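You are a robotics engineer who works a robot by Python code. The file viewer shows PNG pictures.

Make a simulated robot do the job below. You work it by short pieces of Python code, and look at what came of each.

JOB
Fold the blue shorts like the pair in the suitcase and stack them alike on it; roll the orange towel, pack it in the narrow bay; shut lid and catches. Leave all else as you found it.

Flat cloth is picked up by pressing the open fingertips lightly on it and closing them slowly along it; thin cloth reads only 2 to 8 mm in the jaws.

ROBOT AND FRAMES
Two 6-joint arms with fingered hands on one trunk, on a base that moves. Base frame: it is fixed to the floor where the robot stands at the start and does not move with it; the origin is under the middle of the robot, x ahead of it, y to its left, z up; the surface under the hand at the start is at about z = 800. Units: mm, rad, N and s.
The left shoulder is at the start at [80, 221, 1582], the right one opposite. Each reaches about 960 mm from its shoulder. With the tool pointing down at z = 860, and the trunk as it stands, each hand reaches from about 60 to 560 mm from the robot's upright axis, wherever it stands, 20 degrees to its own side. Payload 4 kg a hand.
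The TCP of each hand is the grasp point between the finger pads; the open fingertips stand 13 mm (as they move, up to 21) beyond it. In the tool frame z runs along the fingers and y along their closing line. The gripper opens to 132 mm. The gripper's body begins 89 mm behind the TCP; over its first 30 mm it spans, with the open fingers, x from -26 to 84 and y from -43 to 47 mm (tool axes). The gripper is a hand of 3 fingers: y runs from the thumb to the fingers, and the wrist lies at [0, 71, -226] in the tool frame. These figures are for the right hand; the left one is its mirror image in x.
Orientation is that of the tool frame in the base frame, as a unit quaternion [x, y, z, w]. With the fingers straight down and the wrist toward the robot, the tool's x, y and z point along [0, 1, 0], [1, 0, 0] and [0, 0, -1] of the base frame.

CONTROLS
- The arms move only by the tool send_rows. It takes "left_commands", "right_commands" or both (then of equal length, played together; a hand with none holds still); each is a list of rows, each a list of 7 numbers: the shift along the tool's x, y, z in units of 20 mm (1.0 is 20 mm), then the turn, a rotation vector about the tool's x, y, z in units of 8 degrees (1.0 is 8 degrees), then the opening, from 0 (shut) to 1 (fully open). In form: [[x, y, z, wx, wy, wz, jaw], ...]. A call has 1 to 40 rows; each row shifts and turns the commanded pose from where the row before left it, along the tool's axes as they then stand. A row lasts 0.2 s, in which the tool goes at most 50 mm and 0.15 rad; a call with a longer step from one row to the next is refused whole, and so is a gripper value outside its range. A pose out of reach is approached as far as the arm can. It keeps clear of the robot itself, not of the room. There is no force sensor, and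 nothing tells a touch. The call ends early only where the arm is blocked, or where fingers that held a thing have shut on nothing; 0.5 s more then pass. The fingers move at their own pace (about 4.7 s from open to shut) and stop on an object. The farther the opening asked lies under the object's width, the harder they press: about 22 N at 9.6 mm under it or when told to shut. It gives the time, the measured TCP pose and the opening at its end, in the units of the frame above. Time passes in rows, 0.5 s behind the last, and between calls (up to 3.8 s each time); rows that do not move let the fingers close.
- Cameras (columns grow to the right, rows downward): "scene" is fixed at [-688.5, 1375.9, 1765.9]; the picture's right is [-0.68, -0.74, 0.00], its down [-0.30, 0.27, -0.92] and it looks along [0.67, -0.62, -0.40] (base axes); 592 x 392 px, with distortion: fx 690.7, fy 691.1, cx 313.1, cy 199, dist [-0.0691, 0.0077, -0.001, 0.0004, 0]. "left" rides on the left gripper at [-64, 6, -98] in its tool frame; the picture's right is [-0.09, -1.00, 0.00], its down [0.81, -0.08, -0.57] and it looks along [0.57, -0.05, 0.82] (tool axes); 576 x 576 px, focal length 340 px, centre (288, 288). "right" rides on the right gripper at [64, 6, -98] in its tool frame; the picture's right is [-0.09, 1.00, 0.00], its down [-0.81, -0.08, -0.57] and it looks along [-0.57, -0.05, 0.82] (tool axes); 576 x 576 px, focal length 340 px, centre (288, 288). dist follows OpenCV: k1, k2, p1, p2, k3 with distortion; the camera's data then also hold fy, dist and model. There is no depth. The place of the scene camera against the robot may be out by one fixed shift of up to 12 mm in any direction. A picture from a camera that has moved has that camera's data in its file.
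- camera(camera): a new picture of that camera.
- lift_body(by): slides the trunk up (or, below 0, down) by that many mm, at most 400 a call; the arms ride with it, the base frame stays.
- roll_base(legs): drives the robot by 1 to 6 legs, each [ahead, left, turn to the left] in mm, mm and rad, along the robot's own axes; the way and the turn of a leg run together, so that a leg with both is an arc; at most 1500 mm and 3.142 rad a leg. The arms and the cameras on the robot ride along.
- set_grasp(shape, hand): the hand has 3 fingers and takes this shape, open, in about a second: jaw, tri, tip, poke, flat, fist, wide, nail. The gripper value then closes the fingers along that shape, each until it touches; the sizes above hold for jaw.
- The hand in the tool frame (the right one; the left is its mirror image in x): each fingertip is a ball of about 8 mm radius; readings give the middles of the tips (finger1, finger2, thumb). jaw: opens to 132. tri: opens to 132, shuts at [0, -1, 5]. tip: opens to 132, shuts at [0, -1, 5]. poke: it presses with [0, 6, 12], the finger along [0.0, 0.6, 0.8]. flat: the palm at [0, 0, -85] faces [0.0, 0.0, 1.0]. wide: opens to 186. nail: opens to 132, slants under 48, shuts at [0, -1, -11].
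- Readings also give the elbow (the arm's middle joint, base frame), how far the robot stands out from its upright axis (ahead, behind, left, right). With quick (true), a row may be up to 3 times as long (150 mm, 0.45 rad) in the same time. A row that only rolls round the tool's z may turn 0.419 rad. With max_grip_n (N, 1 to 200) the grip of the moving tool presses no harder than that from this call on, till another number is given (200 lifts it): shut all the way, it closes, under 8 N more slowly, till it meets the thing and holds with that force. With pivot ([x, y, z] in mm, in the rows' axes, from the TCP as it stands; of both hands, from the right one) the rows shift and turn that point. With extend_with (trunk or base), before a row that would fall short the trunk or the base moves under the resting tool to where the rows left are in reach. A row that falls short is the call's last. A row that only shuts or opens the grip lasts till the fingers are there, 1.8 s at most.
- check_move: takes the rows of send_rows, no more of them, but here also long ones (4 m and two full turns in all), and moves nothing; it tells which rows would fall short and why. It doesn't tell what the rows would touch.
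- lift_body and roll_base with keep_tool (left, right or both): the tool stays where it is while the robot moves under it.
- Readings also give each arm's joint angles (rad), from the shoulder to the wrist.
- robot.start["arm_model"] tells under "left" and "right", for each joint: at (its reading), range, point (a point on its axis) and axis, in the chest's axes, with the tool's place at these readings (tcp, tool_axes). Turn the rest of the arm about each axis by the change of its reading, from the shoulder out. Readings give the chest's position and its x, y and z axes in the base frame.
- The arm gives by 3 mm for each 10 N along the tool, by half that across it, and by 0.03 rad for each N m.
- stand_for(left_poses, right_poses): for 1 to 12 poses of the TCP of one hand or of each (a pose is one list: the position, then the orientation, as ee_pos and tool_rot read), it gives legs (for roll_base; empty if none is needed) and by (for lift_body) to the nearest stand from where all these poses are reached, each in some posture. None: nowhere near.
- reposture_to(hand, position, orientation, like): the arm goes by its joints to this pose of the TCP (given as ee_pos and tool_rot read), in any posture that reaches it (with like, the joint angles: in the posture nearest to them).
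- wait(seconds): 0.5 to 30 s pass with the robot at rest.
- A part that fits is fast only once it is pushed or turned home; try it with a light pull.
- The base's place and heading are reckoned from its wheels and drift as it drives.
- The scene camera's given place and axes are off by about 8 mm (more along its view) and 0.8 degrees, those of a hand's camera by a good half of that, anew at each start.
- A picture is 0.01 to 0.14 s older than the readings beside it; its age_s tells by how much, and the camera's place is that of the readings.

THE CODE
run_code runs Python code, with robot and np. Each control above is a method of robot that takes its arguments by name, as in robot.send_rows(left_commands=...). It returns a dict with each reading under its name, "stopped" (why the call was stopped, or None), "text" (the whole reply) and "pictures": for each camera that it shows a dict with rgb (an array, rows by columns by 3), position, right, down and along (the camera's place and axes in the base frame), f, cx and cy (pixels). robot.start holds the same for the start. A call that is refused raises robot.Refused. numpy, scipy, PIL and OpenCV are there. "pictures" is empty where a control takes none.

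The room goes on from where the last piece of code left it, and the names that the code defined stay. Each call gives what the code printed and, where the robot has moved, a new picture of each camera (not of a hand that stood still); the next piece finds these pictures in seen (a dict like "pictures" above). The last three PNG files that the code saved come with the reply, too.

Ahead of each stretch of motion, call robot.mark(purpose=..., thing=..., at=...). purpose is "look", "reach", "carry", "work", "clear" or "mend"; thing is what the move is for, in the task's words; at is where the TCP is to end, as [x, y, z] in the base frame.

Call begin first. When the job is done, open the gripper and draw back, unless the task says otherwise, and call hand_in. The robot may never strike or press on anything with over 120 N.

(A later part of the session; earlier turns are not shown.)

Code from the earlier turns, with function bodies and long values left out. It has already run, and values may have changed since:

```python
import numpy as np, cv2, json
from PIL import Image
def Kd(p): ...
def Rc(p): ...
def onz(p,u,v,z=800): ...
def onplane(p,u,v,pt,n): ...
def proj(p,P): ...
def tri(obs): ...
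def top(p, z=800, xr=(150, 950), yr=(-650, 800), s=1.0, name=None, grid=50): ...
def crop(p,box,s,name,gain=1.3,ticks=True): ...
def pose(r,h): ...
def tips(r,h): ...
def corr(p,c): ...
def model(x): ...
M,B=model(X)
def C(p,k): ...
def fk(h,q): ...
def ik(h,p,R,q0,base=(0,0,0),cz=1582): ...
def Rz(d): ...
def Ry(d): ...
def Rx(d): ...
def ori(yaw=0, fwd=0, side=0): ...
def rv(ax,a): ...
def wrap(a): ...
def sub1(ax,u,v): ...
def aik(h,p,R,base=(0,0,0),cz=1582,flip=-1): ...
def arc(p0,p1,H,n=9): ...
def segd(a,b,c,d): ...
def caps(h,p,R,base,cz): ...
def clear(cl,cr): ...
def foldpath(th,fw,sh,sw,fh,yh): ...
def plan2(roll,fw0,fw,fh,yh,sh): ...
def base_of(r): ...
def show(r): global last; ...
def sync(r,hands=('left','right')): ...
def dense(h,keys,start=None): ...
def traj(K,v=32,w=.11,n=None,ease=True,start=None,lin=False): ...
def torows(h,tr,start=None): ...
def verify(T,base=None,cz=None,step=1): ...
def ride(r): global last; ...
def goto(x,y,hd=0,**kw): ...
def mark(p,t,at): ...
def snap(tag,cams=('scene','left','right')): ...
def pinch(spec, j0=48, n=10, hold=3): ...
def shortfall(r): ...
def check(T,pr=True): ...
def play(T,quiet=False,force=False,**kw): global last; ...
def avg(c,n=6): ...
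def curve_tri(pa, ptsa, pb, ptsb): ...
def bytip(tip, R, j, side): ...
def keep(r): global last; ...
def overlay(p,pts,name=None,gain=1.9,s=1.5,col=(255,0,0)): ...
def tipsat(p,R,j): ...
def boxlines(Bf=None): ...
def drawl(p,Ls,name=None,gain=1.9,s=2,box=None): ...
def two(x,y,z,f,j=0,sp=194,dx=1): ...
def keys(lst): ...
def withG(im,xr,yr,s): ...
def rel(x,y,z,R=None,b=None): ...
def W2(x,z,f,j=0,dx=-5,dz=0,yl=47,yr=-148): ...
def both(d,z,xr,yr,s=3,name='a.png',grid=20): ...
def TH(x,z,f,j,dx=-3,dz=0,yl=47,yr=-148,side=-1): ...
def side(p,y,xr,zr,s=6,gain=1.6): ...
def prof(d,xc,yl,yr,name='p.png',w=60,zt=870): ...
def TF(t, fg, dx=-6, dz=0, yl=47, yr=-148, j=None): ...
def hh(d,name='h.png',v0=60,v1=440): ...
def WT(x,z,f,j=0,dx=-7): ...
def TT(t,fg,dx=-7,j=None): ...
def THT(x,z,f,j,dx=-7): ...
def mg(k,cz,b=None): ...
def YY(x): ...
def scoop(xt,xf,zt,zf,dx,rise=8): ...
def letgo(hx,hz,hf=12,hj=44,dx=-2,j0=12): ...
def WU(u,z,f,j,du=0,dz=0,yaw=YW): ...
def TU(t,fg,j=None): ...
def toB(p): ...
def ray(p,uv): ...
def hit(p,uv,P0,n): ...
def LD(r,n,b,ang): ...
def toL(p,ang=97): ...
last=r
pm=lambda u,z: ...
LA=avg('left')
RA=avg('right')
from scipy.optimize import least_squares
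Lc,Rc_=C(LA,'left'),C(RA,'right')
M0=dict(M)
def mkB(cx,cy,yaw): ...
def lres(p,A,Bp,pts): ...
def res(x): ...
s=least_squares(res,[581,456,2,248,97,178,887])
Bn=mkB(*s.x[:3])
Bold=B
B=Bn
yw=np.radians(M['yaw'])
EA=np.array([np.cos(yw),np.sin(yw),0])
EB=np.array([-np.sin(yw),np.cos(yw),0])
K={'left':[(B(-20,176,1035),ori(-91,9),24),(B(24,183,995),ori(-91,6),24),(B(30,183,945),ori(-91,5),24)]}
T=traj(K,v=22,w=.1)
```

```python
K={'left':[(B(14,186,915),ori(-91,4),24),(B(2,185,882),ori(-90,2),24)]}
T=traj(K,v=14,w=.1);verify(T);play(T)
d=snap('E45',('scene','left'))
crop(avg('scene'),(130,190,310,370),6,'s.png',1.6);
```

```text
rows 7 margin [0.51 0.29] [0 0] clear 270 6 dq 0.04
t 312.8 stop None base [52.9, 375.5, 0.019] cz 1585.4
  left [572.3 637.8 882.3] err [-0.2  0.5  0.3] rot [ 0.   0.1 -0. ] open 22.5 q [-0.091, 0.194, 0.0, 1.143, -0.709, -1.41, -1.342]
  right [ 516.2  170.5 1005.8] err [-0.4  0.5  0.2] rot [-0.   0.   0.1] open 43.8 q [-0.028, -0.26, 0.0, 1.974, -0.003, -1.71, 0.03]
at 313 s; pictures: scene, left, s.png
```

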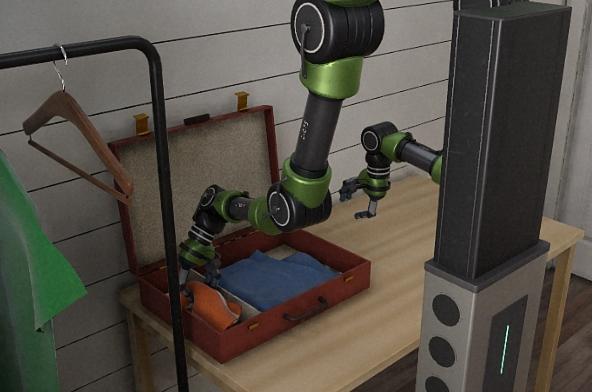

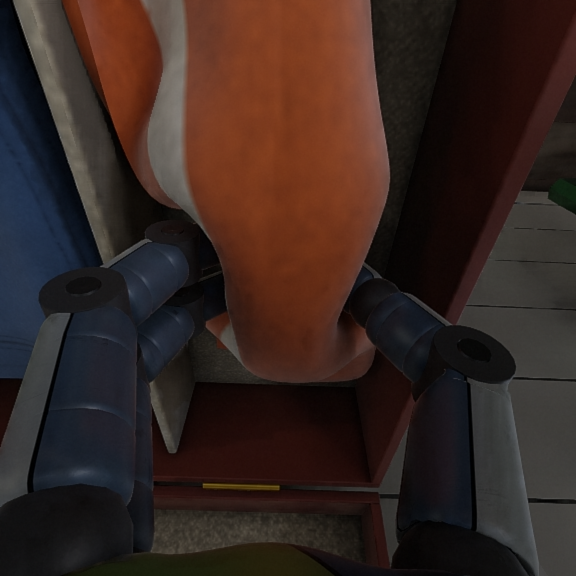

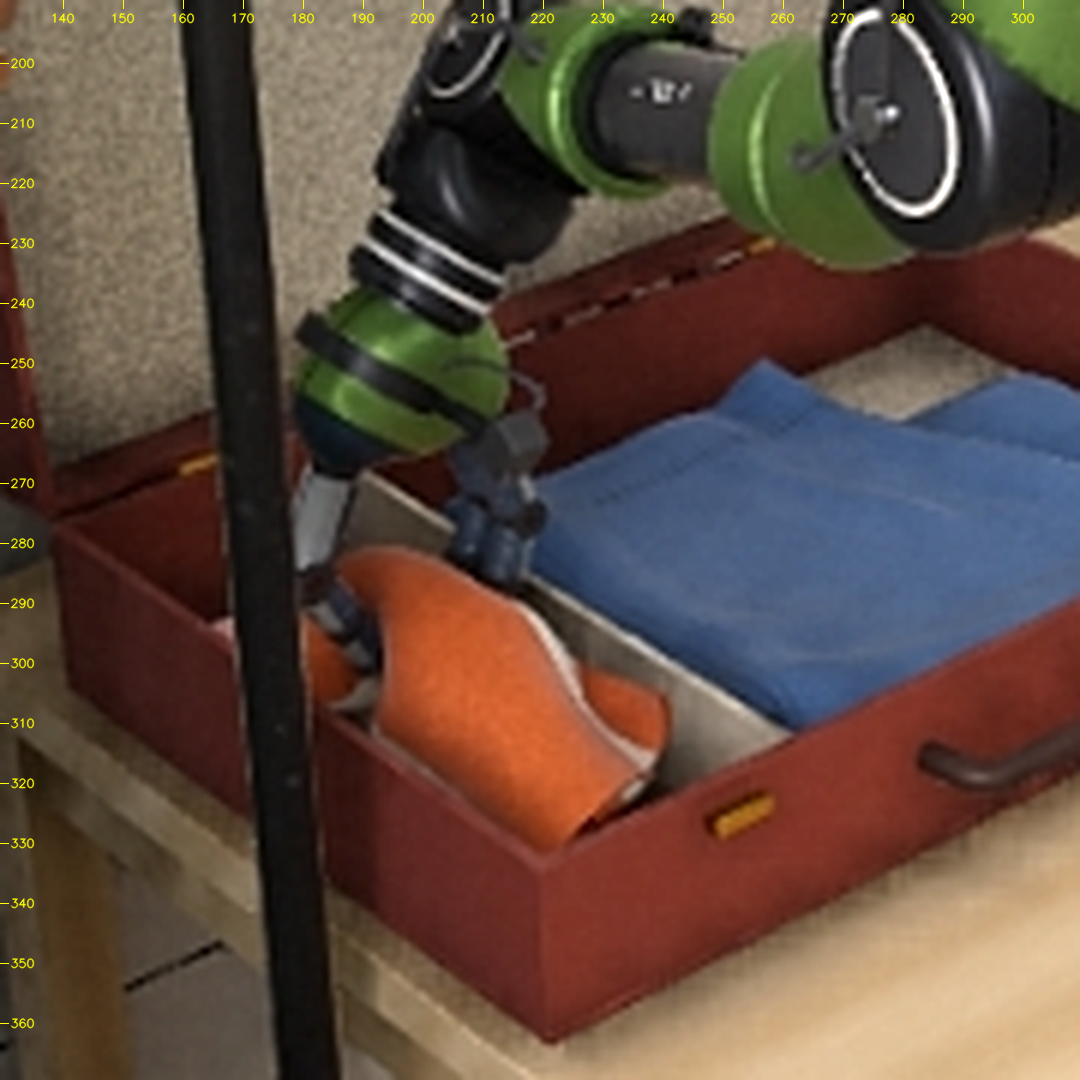

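```python
K={'left':[(B(0,189,880),ori(-97,1),24),(B(-1,188,858),ori(-98,0),24)]}
T=traj(K,v=10,w=.06);verify(T);play(T)
d=snap('E46',('scene','left'))
crop(avg('scene'),(130,190,310,370),6,'s.png',1.6);
```

```text
rows 6 margin [0.57 0.29] [5 0] clear 271 5 dq 0.05
t 314.4 stop None base [52.9, 375.5, 0.019] cz 1585.4
  left [569.6 640.8 858.1] err [0.3 0.6 0.1] rot [ 0.1 -0.2 -0. ] open 22.5 q [-0.084, 0.206, 0.0, 1.051, -0.735, -1.279, -1.417]
  right [ 516.3  170.5 1005.8] err [-0.3  0.5  0.2] rot [-0.   0.   0.1] open 43.8 q [-0.028, -0.26, 0.0, 1.974, -0.003, -1.71, 0.03]
at 314 s; pictures: scene, left, s.png
```

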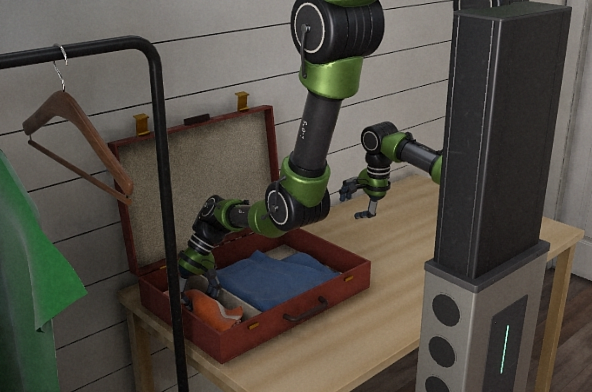

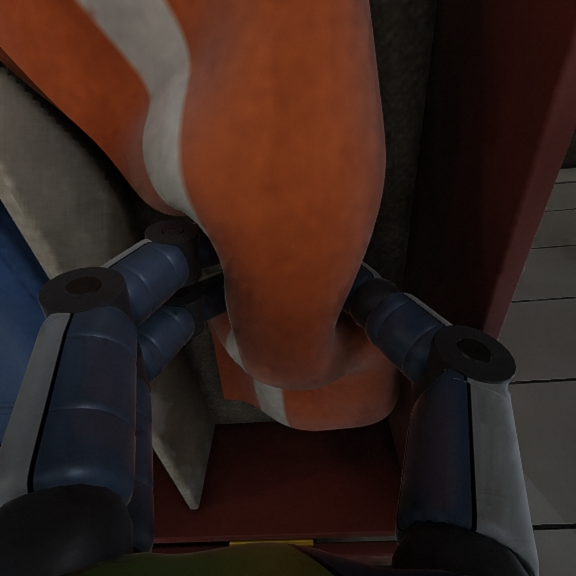

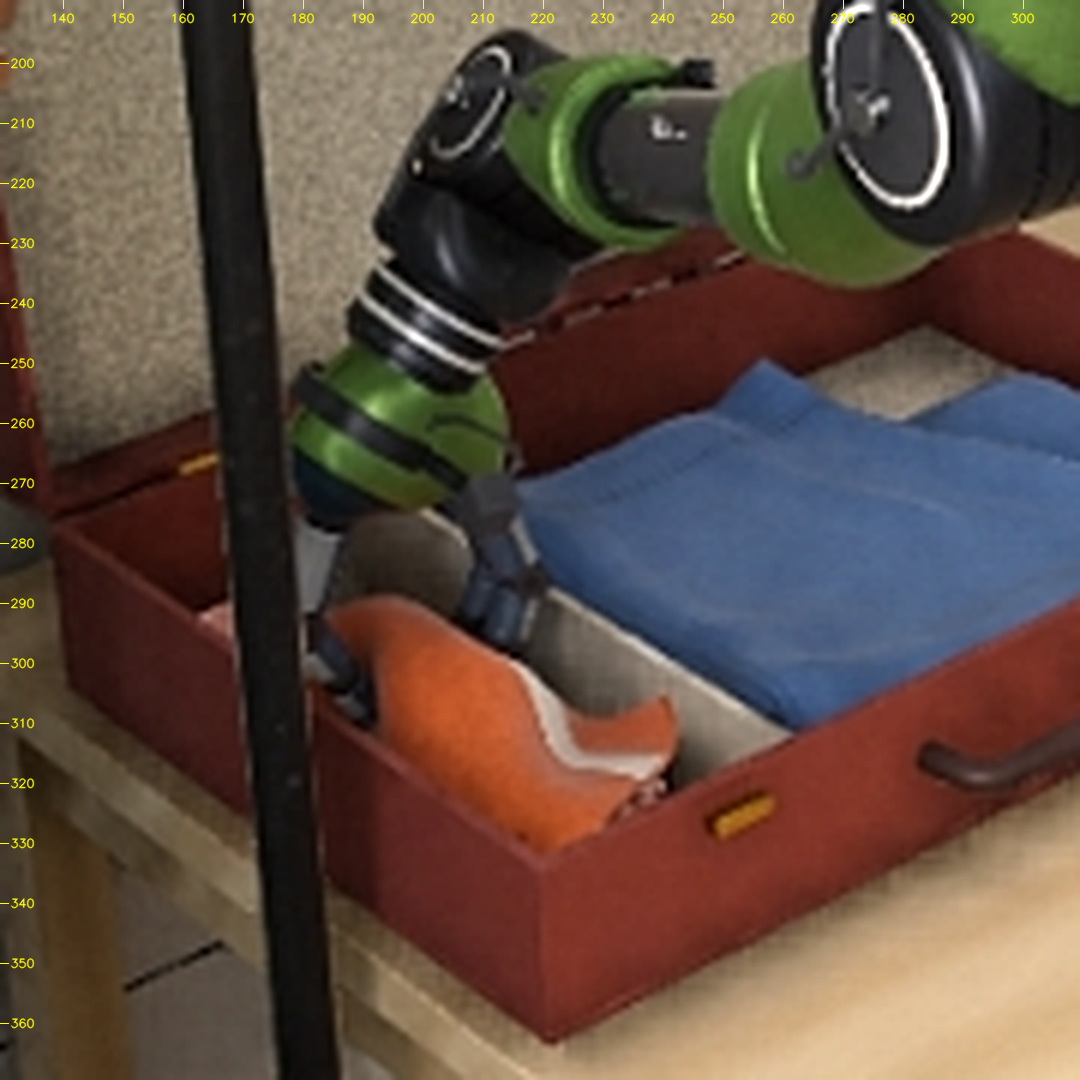

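```python
K={'left':[(B(0,184,845),ori(-92,0),24),(B(0,181,835),ori(-88,0),26)]}
T=traj(K,v=9,w=.07)
T2=traj({'left':[(B(0,181,835),ori(-88,0),42)]},n=3,ease=False,start={'left':T['left'][-1]})
T['left']+=T2['left'];verify(T);play(T,quiet=True)
d0=snap('E47',('scene','left'))
mark('clear','orange towel',B(0,181,915))
K={'left':[(B(0,180,850),ori(-88,0),51),(B(0,180,866),ori(-88,0),65),(B(0,180,886),ori(-88,0),82),(B(-8,180,925),ori(-88,0),92)]}
T=traj(K,n=11,ease=False,lin=True)
# keep the opening tied to the height
zz=[835,850,866,886,925];jj=[42,51,65,82,92]
zs=[840,845,850,856,862,868,875,884,897,912,925]
T={'left':[(B(-8*max(0,z-886)/39,180,z),ori(-88,0),float(np.interp(z,zz,jj))) for z in zs]}
verify(T);play(T)
d=snap('E48',('scene','left'))
Image.fromarray(np.hstack([crop(d0['left'],(0,0,576,576),1,None,1.8,False),crop(d['left'],(0,0,576,576),1,None,1.8,False)])).save('h.png')
crop(avg('scene'),(130,190,310,370),6,'s.png',1.6);
```

```text
rows 8 margin [0.31 0.29] [6 0] clear 265 4 dq 0.06
rows 11 margin [0.35 0.29] [0 0] clear 264 0 dq 0.08
t 319.5 stop None base [52.9, 375.5, 0.019] cz 1585.3
  left [562.4 632.5 924.8] err [-0.3  0.6 -0.2] rot [ 0.1 -0.1 -0.3] open 93.6 q [-0.105, 0.159, 0.0, 1.318, -0.695, -1.569, -1.421]
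  right [ 516.1  170.5 1005.8] err [-0.5  0.5  0.2] rot [-0.   0.   0.1] open 43.8 q [-0.028, -0.26, 0.0, 1.974, -0.003, -1.712, 0.03]
at 319 s; pictures: scene, left, h.png, s.png
```

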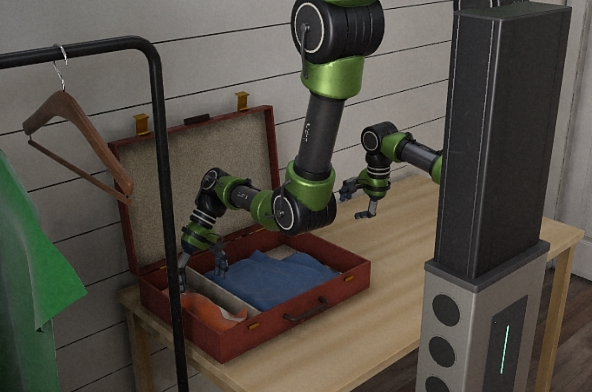

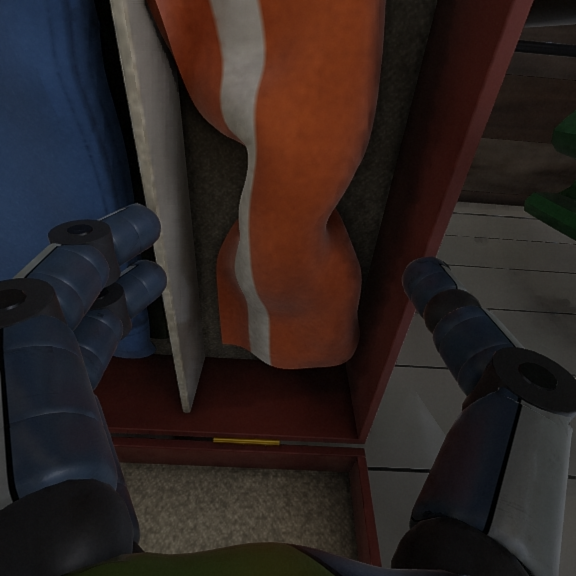

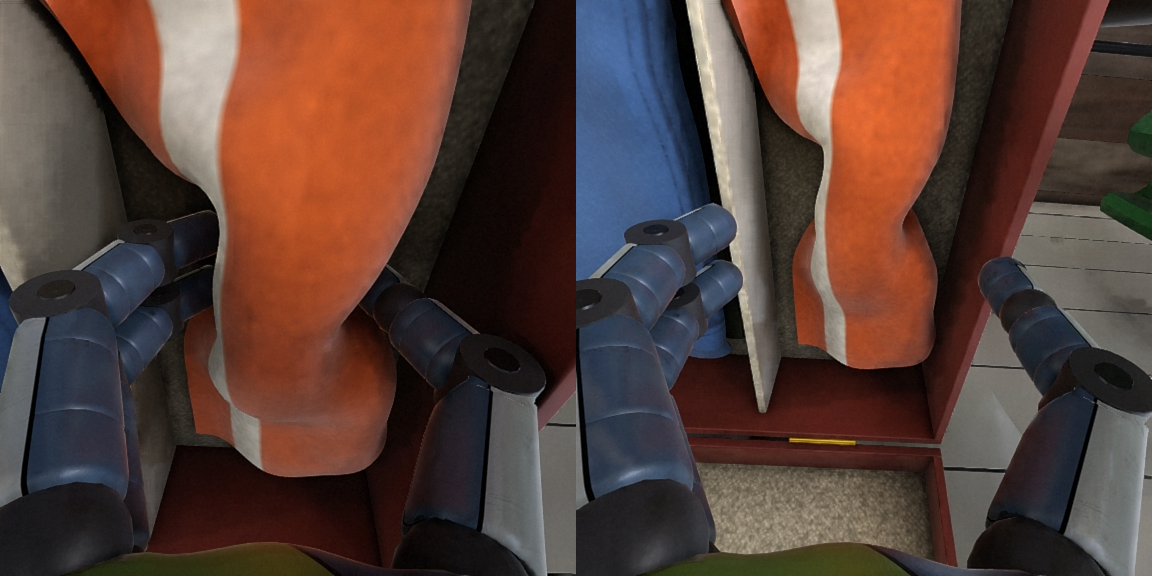

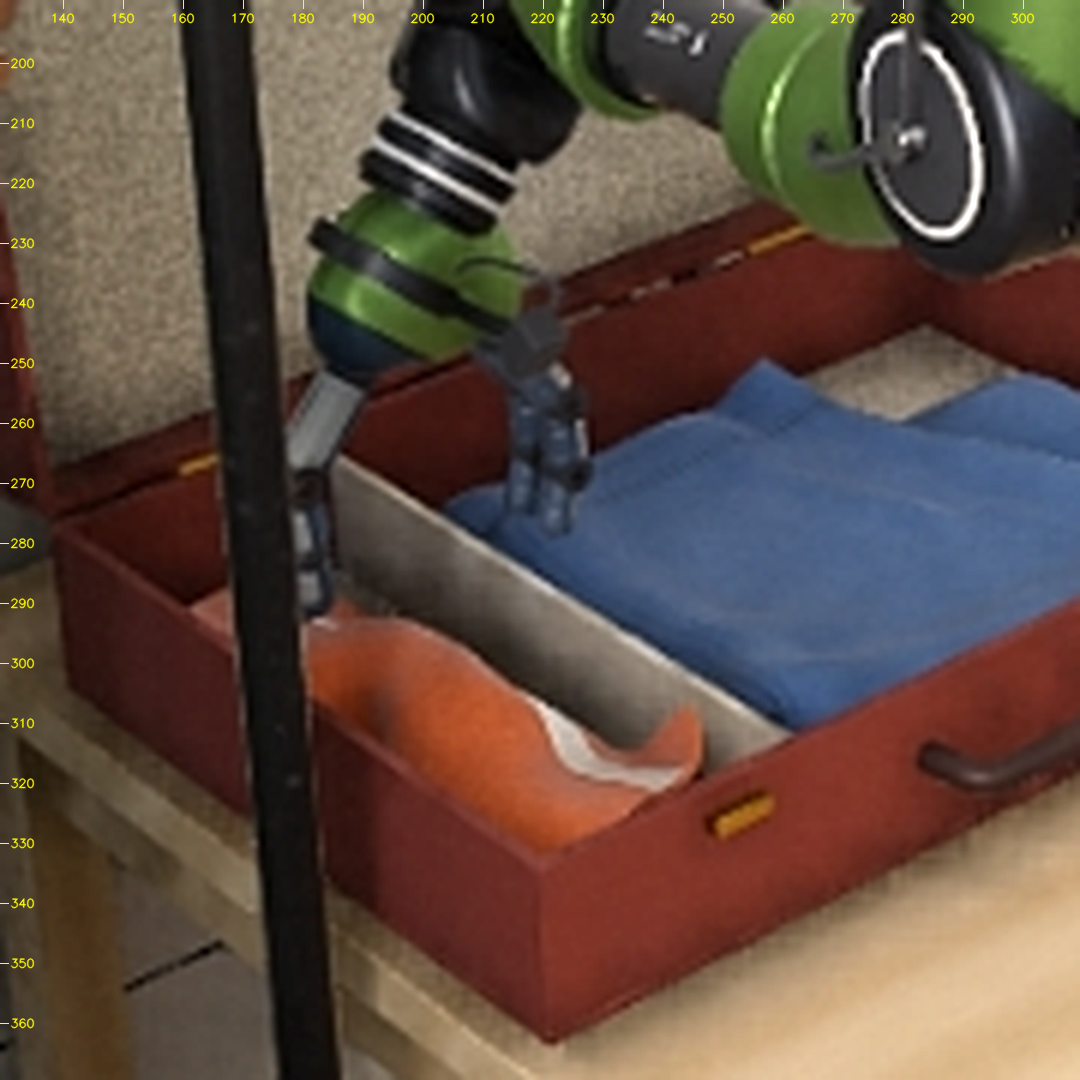

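```python
def topB(p,z,ar,br,s=3,grid=20,gain=2.0):
    as_=np.arange(ar[1],ar[0],-1/s);bs=np.arange(br[1],br[0],-1/s);Bb,A=np.meshgrid(bs,as_)
    P=np.array([M['cx'],M['cy'],z])+A.reshape(-1,1)*EA+Bb.reshape(-1,1)*EB
    uv=proj(p,P);im=cv2.remap(p['rgb'],uv[:,0].reshape(A.shape).astype(np.float32),uv[:,1].reshape(A.shape).astype(np.float32),cv2.INTER_CUBIC)
    im=np.clip(im.astype(float)*gain,0,255).astype(np.uint8);ov=im.copy()
    for a in range(int(np.ceil(ar[0]/grid)*grid),ar[1]+1,grid): r=int((ar[1]-a)*s);cv2.line(ov,(0,r),(im.shape[1],r),(255,255,255),1)
    for b in range(int(np.ceil(br[0]/grid)*grid),br[1]+1,grid): c=int((br[1]-b)*s);cv2.line(ov,(c,0),(c,im.shape[0]),(255,255,255),1)
    im=cv2.addWeighted(im,.8,ov,.2,0)
    for a in range(int(np.ceil(ar[0]/grid)*grid),ar[1]+1,grid): cv2.putText(im,str(a),(2,int((ar[1]-a)*s)+4),cv2.FONT_HERSHEY_SIMPLEX,.42,(255,255,0),1,cv2.LINE_AA)
    for b in range(int(np.ceil(br[0]/grid)*grid),br[1]+1,grid): cv2.putText(im,str(b),(int((br[1]-b)*s)-14,12),cv2.FONT_HERSHEY_SIMPLEX,.42,(255,255,0),1,cv2.LINE_AA)
    return im
Lc=C(avg('left'),'left')
Image.fromarray(np.hstack([topB(Lc,z,(-130,200),(90,270)) for z in (809,830,868)])).save('a.png')
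print(toB(Lc['position']))
S=C(avg('scene'),'scene')
def toBold(p):
    y0=np.radians(M0['yaw']);p=np.array(p)-[M0['cx'],M0['cy'],0];return np.array([p@[np.cos(y0),np.sin(y0),0],p@[-np.sin(y0),np.cos(y0),0],p[2]])
print('hem corner',toBold(hit(S,(245,307),Bold(0,114,0),EB)),toBold(hit(S,(246.5,318),Bold(0,125,0),EB)))
```

```text
[ -76.07  174.49 1029.05]
hem corner [-115.55  130.16  874.97] [-133.73  140.84  857.3 ]
at 319 s; pictures: a.png
```

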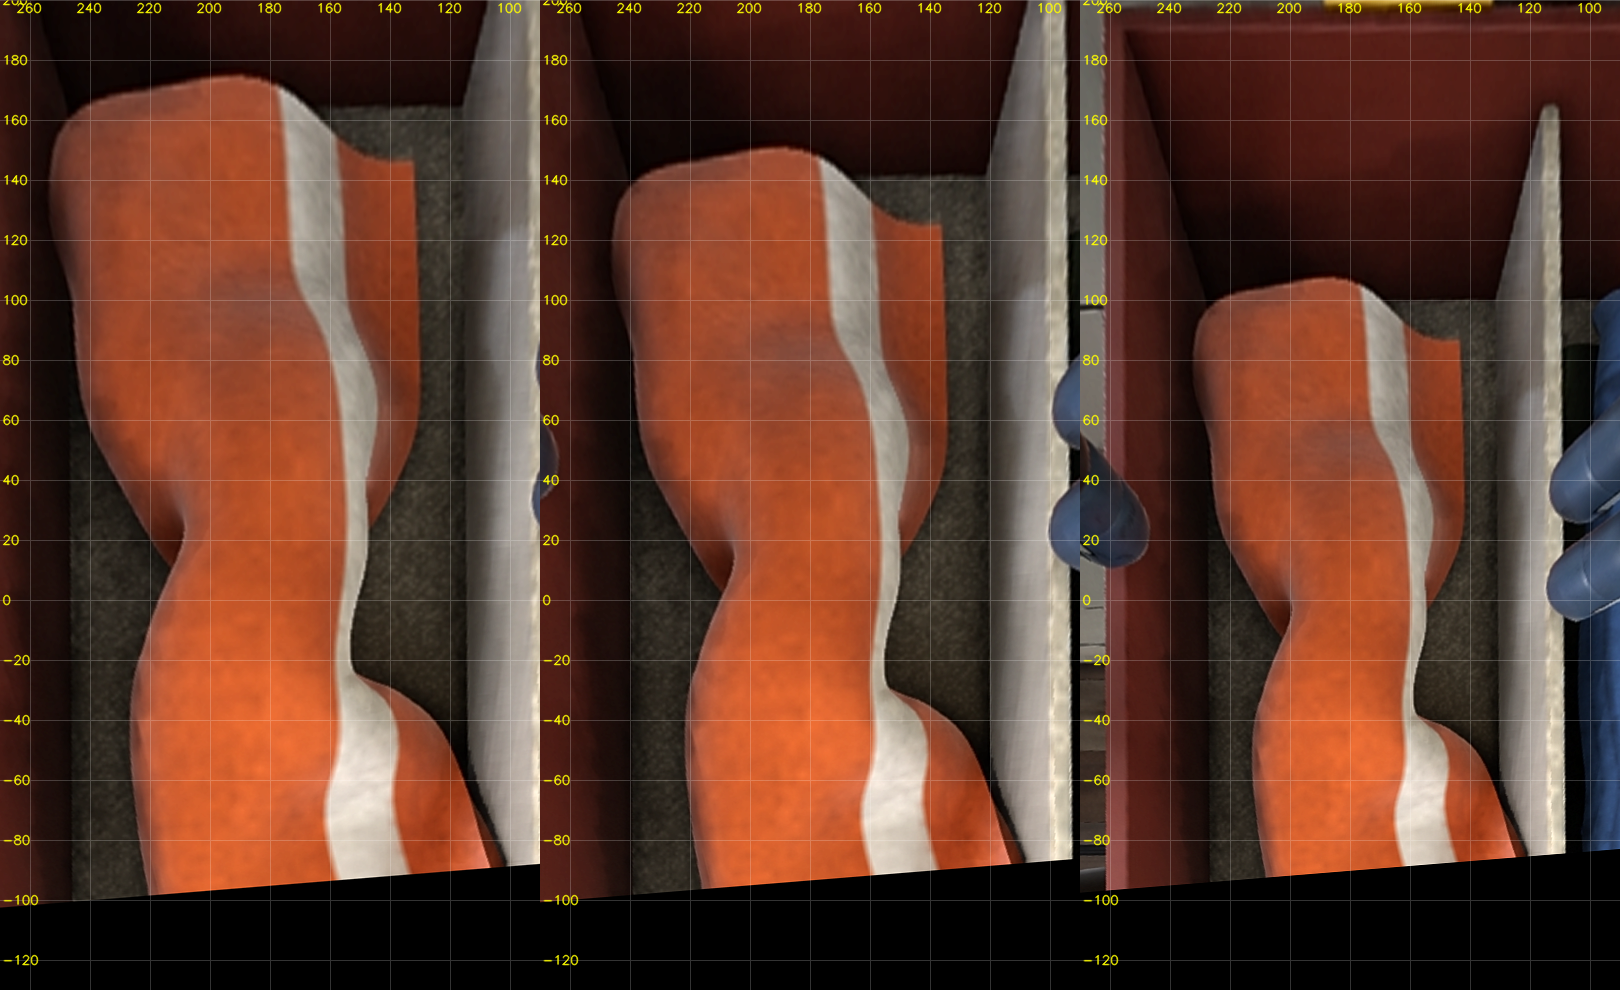

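```python
def TB(a,b,z,f,j,yaw=0): return bytip(B(a,b,z),ori(M['yaw']+yaw,f),j,-1)
mark('work','orange towel',TB(92,176,823,50,70)[0])
K={'left':[(B(40,160,935),ori(-45,28),84),TB(84,136,880,48,72,-4),TB(92,135,845,50,70),TB(92,135,823,50,70)]}
T=traj(K,v=20,w=.125);verify(T);play(T,quiet=True)
d0=snap('E49',('scene','left'))
T=traj({'left':[TB(92,177,823,50,70)]},n=6);play(T)
d=snap('E50',('scene','left'))
Image.fromarray(np.hstack([crop(d0['left'],(0,0,576,576),1,None,1.8,False),crop(d['left'],(0,0,576,576),1,None,1.8,False)])).save('h.png')
crop(avg('scene'),(130,190,310,370),6,'s.png',1.6);
```

```text
rows 19 margin [0.37 0.29] [18  0] clear 273 0 dq 0.12
t 325.5 stop None base [52.9, 375.5, 0.019] cz 1585.4
  left [686.5 635.6 858.8] err [-0.6  0.6 -0.2] rot [ 0.1  0.2 -0.3] open 69.6 q [0.075, 0.258, 0.0, 0.895, 0.051, -0.984, -0.094]
  right [ 516.1  170.5 1005.9] err [-0.5  0.5  0.3] rot [-0.   0.   0.1] open 43.8 q [-0.028, -0.26, 0.0, 1.974, -0.003, -1.71, 0.03]
at 326 s; pictures: scene, left, h.png, s.png
```

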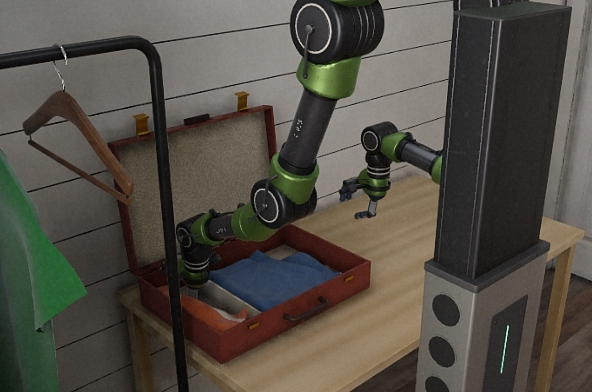

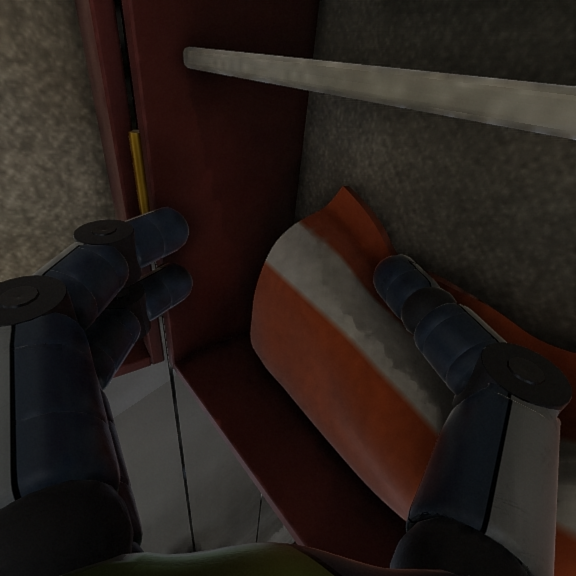

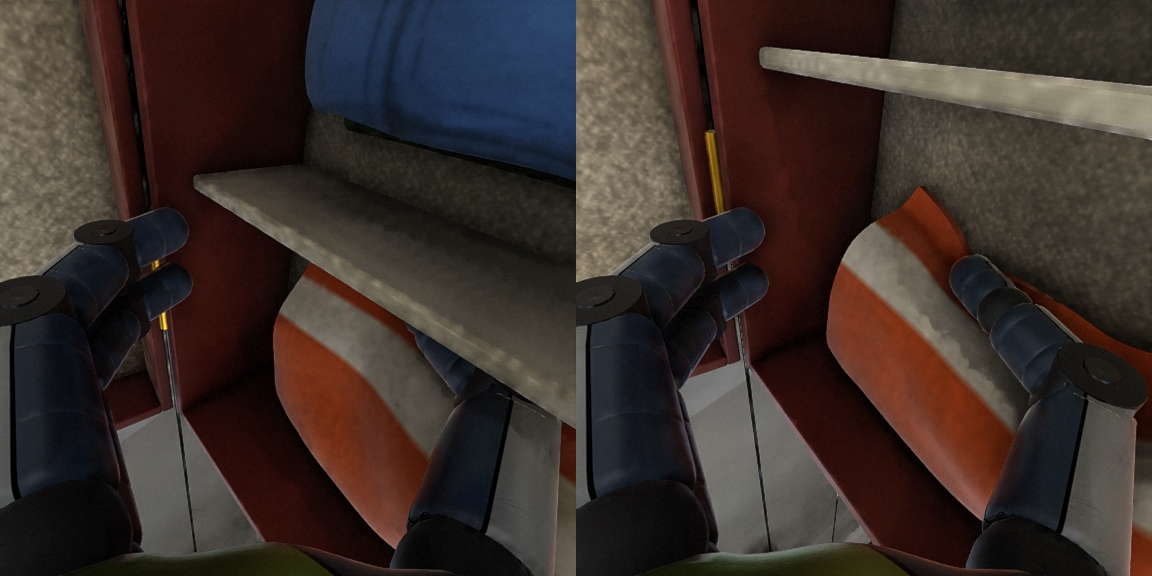

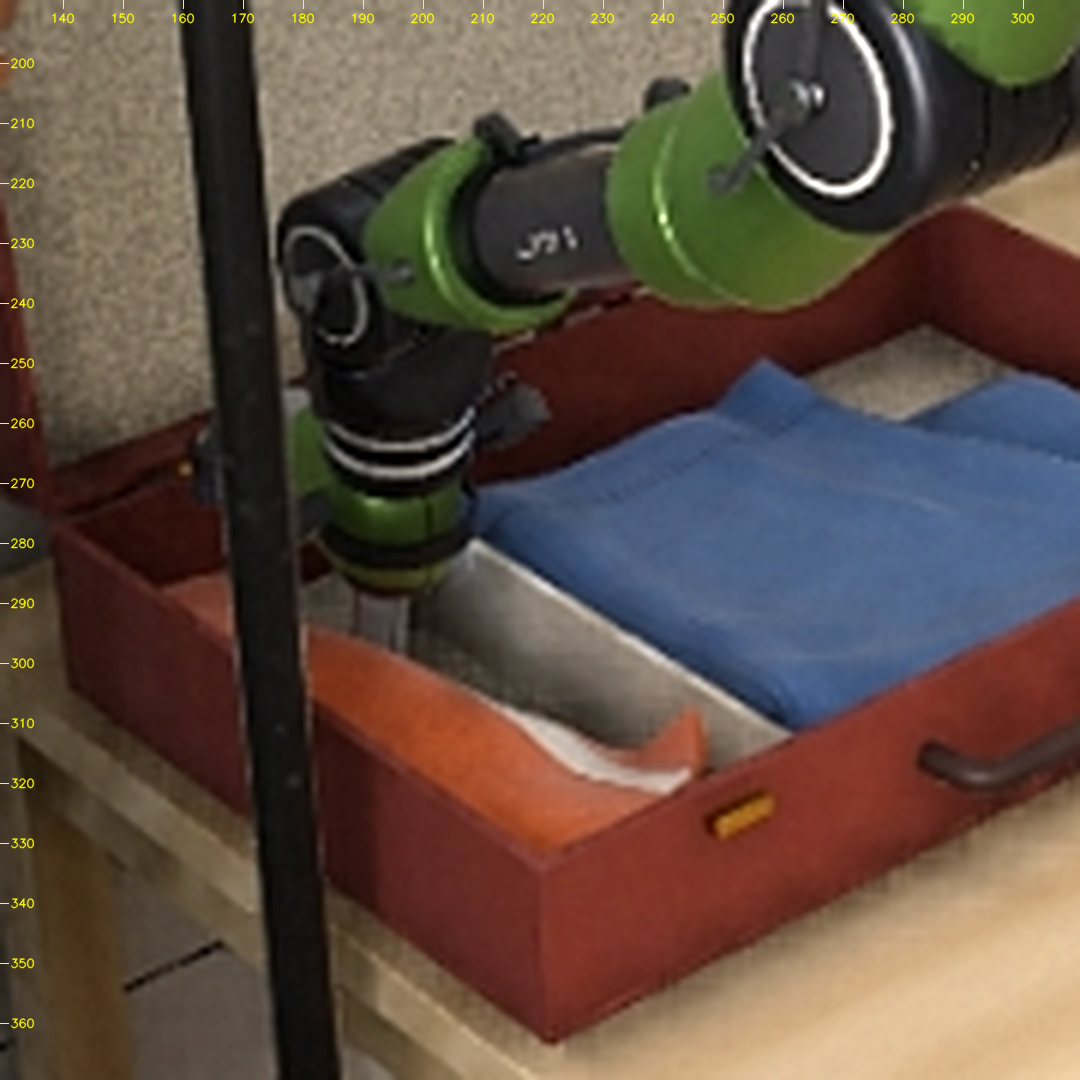

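```python
mark('work','orange towel',TB(-115,172,822,4,70)[0])
K={'left':[TB(90,167,829,50,70),TB(66,160,880,42,70),TB(-40,146,893,22,70,3),TB(-110,133,874,11,70,7),TB(-115,132,846,6,70,7),TB(-115,132,823,4,70,7)]}
T=traj(K,v=22,w=.11);verify(T);play(T,quiet=True)
d0=snap('E51',('scene','left'))
T=traj({'left':[TB(-115,174,823,4,70,0)]},n=6);play(T)
d=snap('E52',('scene','left'))
Image.fromarray(np.hstack([crop(d0['left'],(0,0,576,576),1,None,1.8,False),crop(d['left'],(0,0,576,576),1,None,1.8,False)])).save('h.png')
crop(avg('scene'),(130,190,310,370),6,'s.png',1.6);
```

```text
rows 15 margin [0.1  0.29] [11  0] clear 267 10 dq 0.16
t 330.7 stop None base [52.9, 375.5, 0.019] cz 1585.4
  left [498.8 622.5 833.5] err [-0.1 -0.7  3. ] rot [-0.3  0.4  0.4] open 69.9 q [0.051, 0.234, 0.0, 0.944, -0.007, -1.815, -0.023]
  right [ 515.9  170.1 1005.8] err [-0.7  0.1  0.2] rot [0. 0. 0.] open 43.8 q [-0.028, -0.258, 0.0, 1.972, -0.003, -1.712, 0.03]
at 331 s; pictures: scene, left, h.png, s.png
```

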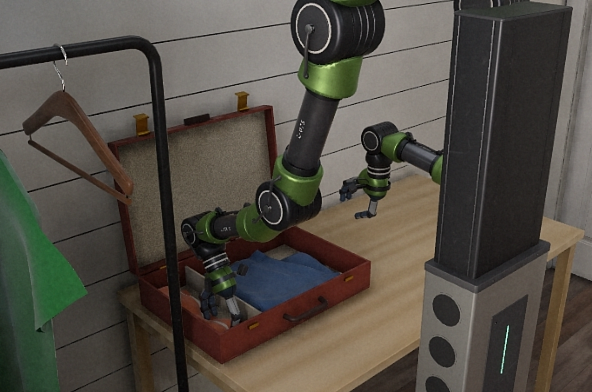

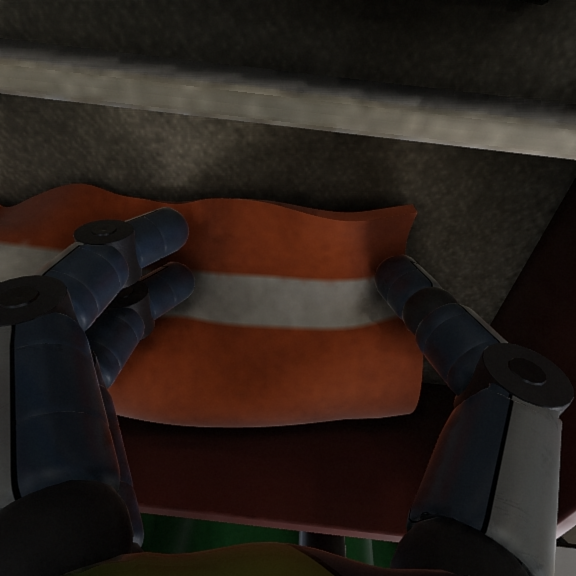

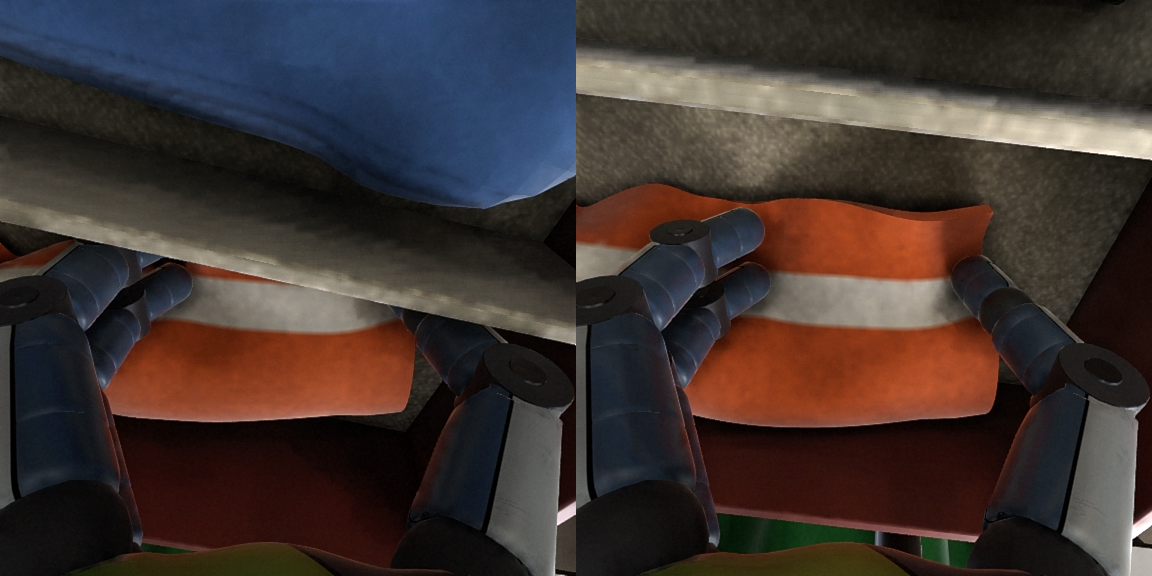

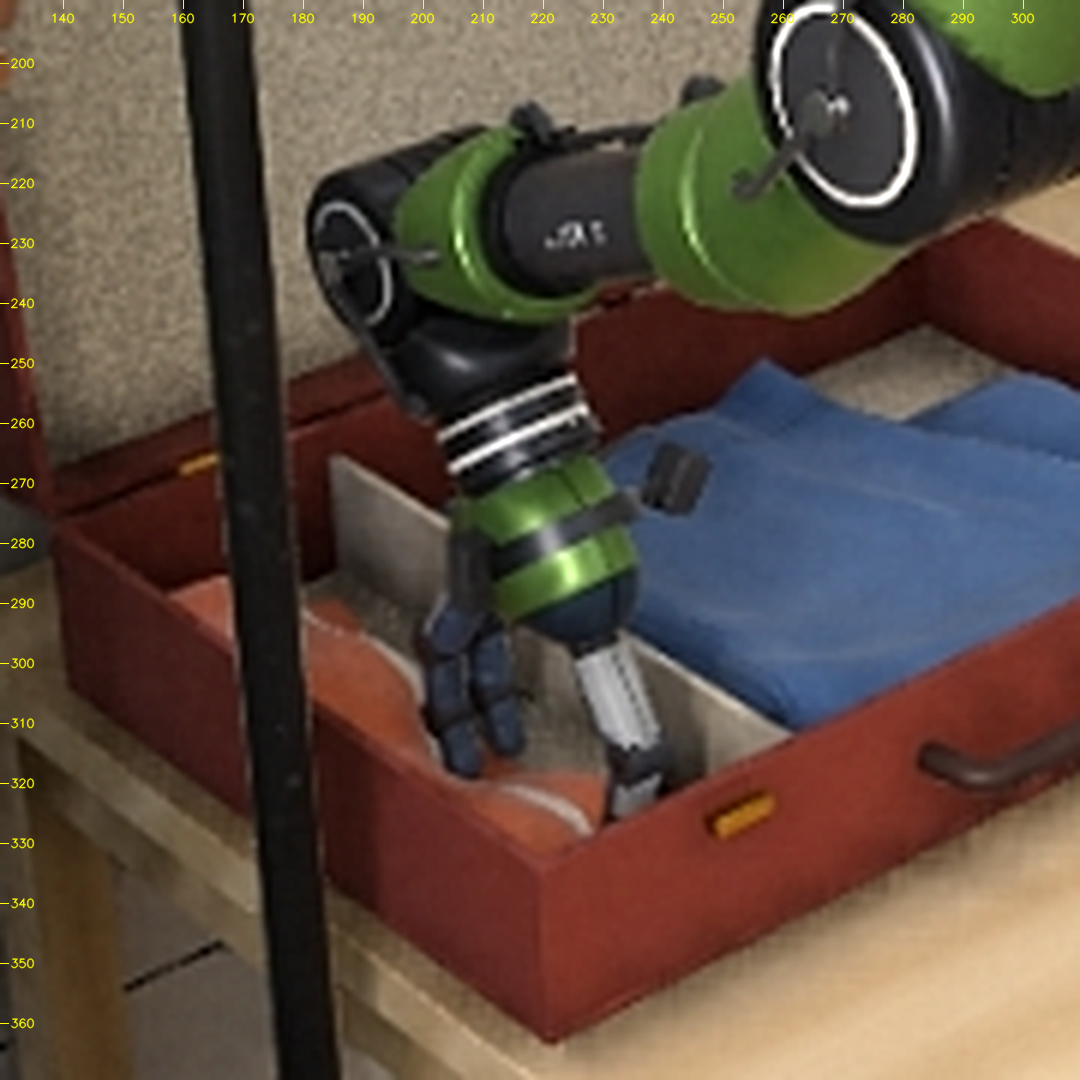

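```python
T=traj({'left':[TB(-115,187,825,4,70,0)]},n=3,ease=False);play(T,quiet=True)
mark('clear','orange towel',B(-50,170,985))
K={'left':[TB(-115,183,845,7,70),TB(-112,176,885,17,66),(B(-55,170,975),ori(M['yaw'],38),58)]}
T=traj(K,v=24,w=.11);verify(T);play(T)
d=snap('E53',('scene','left'))
Lc=C(avg('left'),'left')
Image.fromarray(np.hstack([topB(Lc,z,(-190,190),(90,270),s=2.6) for z in (812,835)])).save('a.png')
crop(avg('scene'),(130,190,310,370),6,'s.png',1.6);
```

```text
rows 8 margin [0.13 0.29] [2 0] clear 280 7 dq 0.18
t 334.2 stop None base [52.9, 375.5, 0.019] cz 1585.3
  left [515.8 620.8 975.4] err [-0.3  0.9  0.4] rot [-0.1 -0.1 -0. ] open 58.8 q [0.068, -0.211, 0.0, 1.854, 0.026, -1.677, -0.051]
  right [ 516.4  170.6 1005.8] err [-0.2  0.6  0.2] rot [-0.2  0.   0. ] open 43.8 q [-0.028, -0.257, 0.0, 1.972, -0.003, -1.712, 0.03]
at 334 s; pictures: scene, left, a.png, s.png
```

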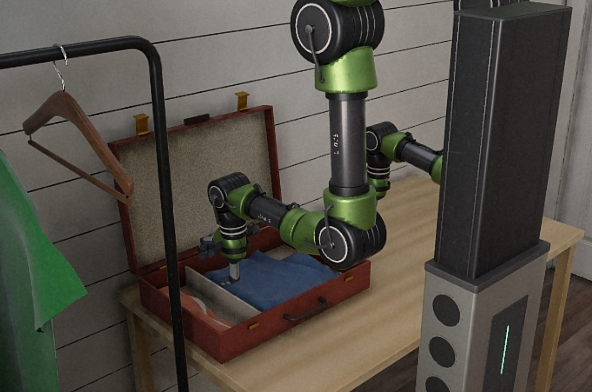

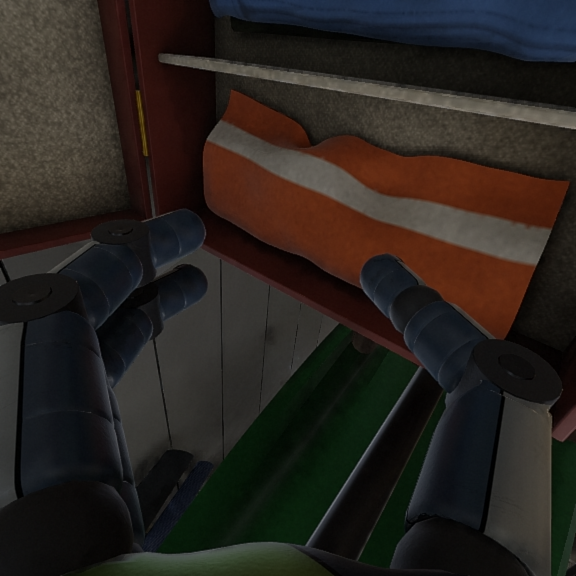

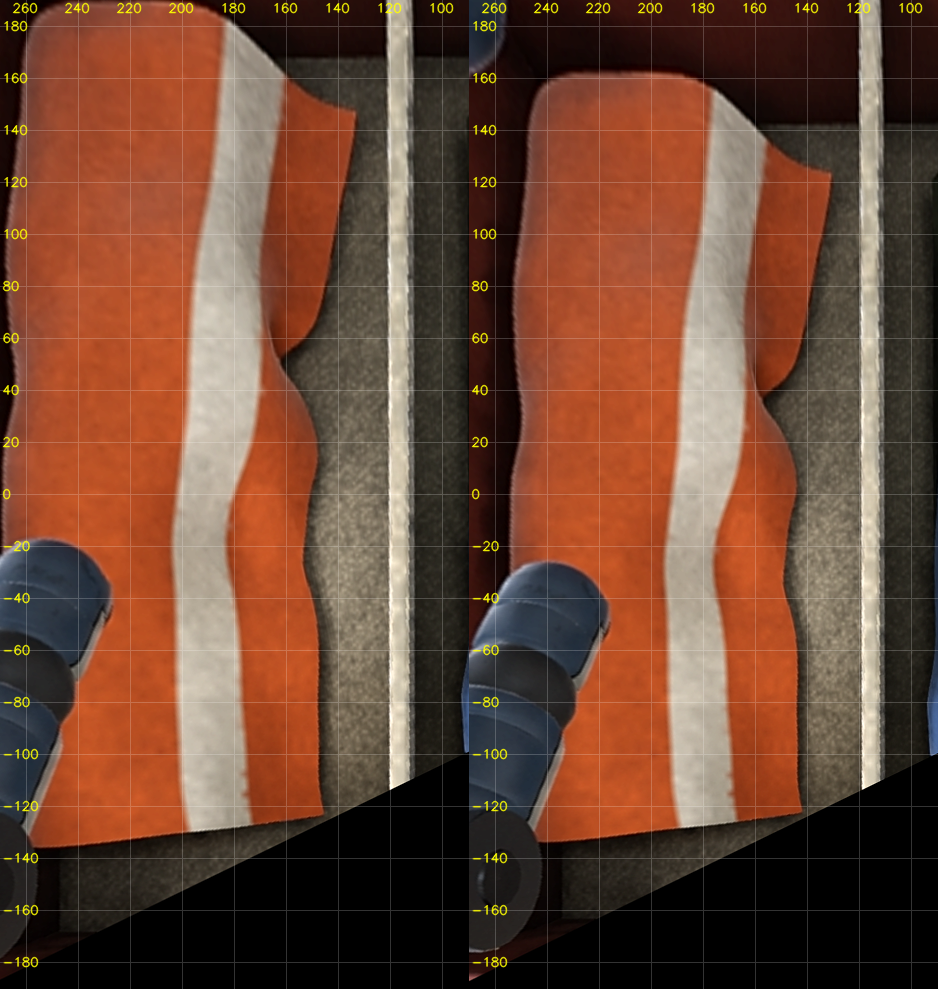

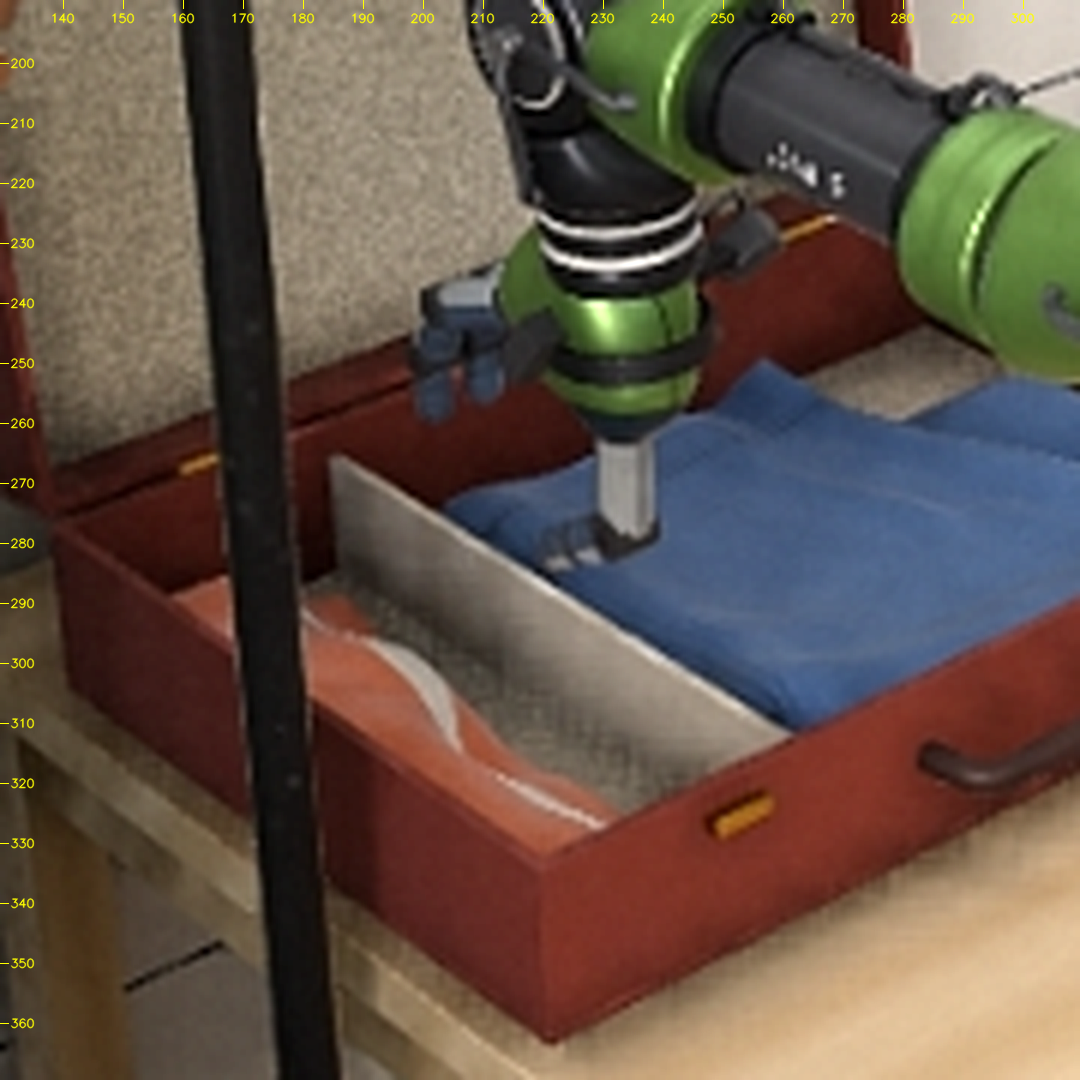

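```python
HA,HZ=174.5,887.
b,cz=base_of(last)
def FL(r,n,ang,f,j,side=1,bb=0): return bytip(LD(r,n,bb,ang),ori(M['yaw'],f),j,side)
for ang in (96.5,90,85,78,70,60,50,35,20,5):
    print(ang,FL(360,35,ang,50,30)[0].round(),[(f,round(float(aik('left',*FL(360,35,ang,f,30)[:2],b,cz)[1]),2)) for f in (30,40,48,55,62,70)])
print('above',[(f,round(float(aik('left',*FL(385,35,96.5,f,30)[:2],b,cz)[1]),2)) for f in (30,40,48,55,62,70)])
```

```text
96.5 [ 810.  462. 1226.] [(30, -0.12), (40, -0.01), (48, 0.1), (55, 0.22), (62, 0.36), (70, 0.53)]
90 [ 769.  460. 1232.] [(30, -0.23), (40, -0.11), (48, 0.01), (55, 0.14), (62, 0.28), (70, 0.46)]
85 [ 738.  459. 1234.] [(30, -0.31), (40, -0.17), (48, -0.04), (55, 0.09), (62, 0.23), (70, 0.42)]
78 [ 694.  457. 1231.] [(30, -0.38), (40, -0.24), (48, -0.1), (55, 0.04), (62, 0.19), (70, 0.38)]
70 [ 644.  455. 1222.] [(30, -0.44), (40, -0.28), (48, -0.13), (55, 0.01), (62, 0.18), (70, 0.37)]
60 [ 585.  452. 1201.] [(30, -0.45), (40, -0.28), (48, -0.12), (55, 0.04), (62, 0.21), (70, 0.37)]
50 [ 530.  450. 1170.] [(30, -0.41), (40, -0.22), (48, -0.04), (55, 0.12), (62, 0.3), (70, 0.33)]
35 [ 460.  447. 1107.] [(30, -0.22), (40, -0.02), (48, 0.17), (55, 0.31), (62, 0.34), (70, 0.38)]
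20 [ 408.  445. 1028.] [(30, 0.04), (40, 0.26), (48, 0.43), (55, 0.46), (62, 0.51), (70, 0.58)]
5 [379. 444. 938.] [(30, 0.33), (40, 0.54), (48, 0.68), (55, 0.67), (62, 0.66), (70, 0.67)]
above [(30, -0.16), (40, -0.06), (48, 0.05), (55, 0.17), (62, 0.3), (70, 0.47)]
at 334 s; pictures: none, as the robot has not moved
```

```python
mark('reach','lid',FL(359,44,96.5,50,30)[0])
k1=FL(392,-12,96.5,56,32)
K={'left':[((610,540,1110),ori(M['yaw'],54),46),k1],'right':[((512,115,1005),ori(1,40),44),((508,62,1005),ori(1,40),44)]}
T=traj(K,v=38,w=.11);verify(T);play(T)
d=snap('E54');LA=avg('left');Lc=C(LA,'left')
Ls=[(LD(349,0,-250,96.5),LD(349,0,250,96.5)),(LD(349,42,-250,96.5),LD(349,42,250,96.5)),(LD(366,12,-40,96.5),LD(366,12,40,96.5)),(LD(366,26,-40,96.5),LD(366,26,40,96.5)),(LD(0,0,250,96.5),LD(349,0,250,96.5))]
drawl(Lc,Ls,'h.png',gain=1.8,s=2)
crop(avg('scene'),(95,60,295,170),7,'s.png',1.5);
```

```text
rows 13 margin [0.08 0.29] [12 12] clear 270 2 dq 0.09
t 337.6 stop None base [52.9, 375.5, 0.019] cz 1585.4
  left [ 767.8  460.5 1260.3] err [-0.   0.3  0.1] rot [0.  0.2 0. ] open 32.4 q [-0.288, 0.487, 0.0, 1.726, -0.049, -1.936, 0.274]
  right [ 507.4   62.6 1005.8] err [-0.6  0.6  0.8] rot [-0.   0.1 -0.1] open 43.8 q [0.342, -0.244, 0.0, 1.962, -0.01, -1.712, -0.335]
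at 338 s; pictures: scene, right, left, h.png, s.png
```

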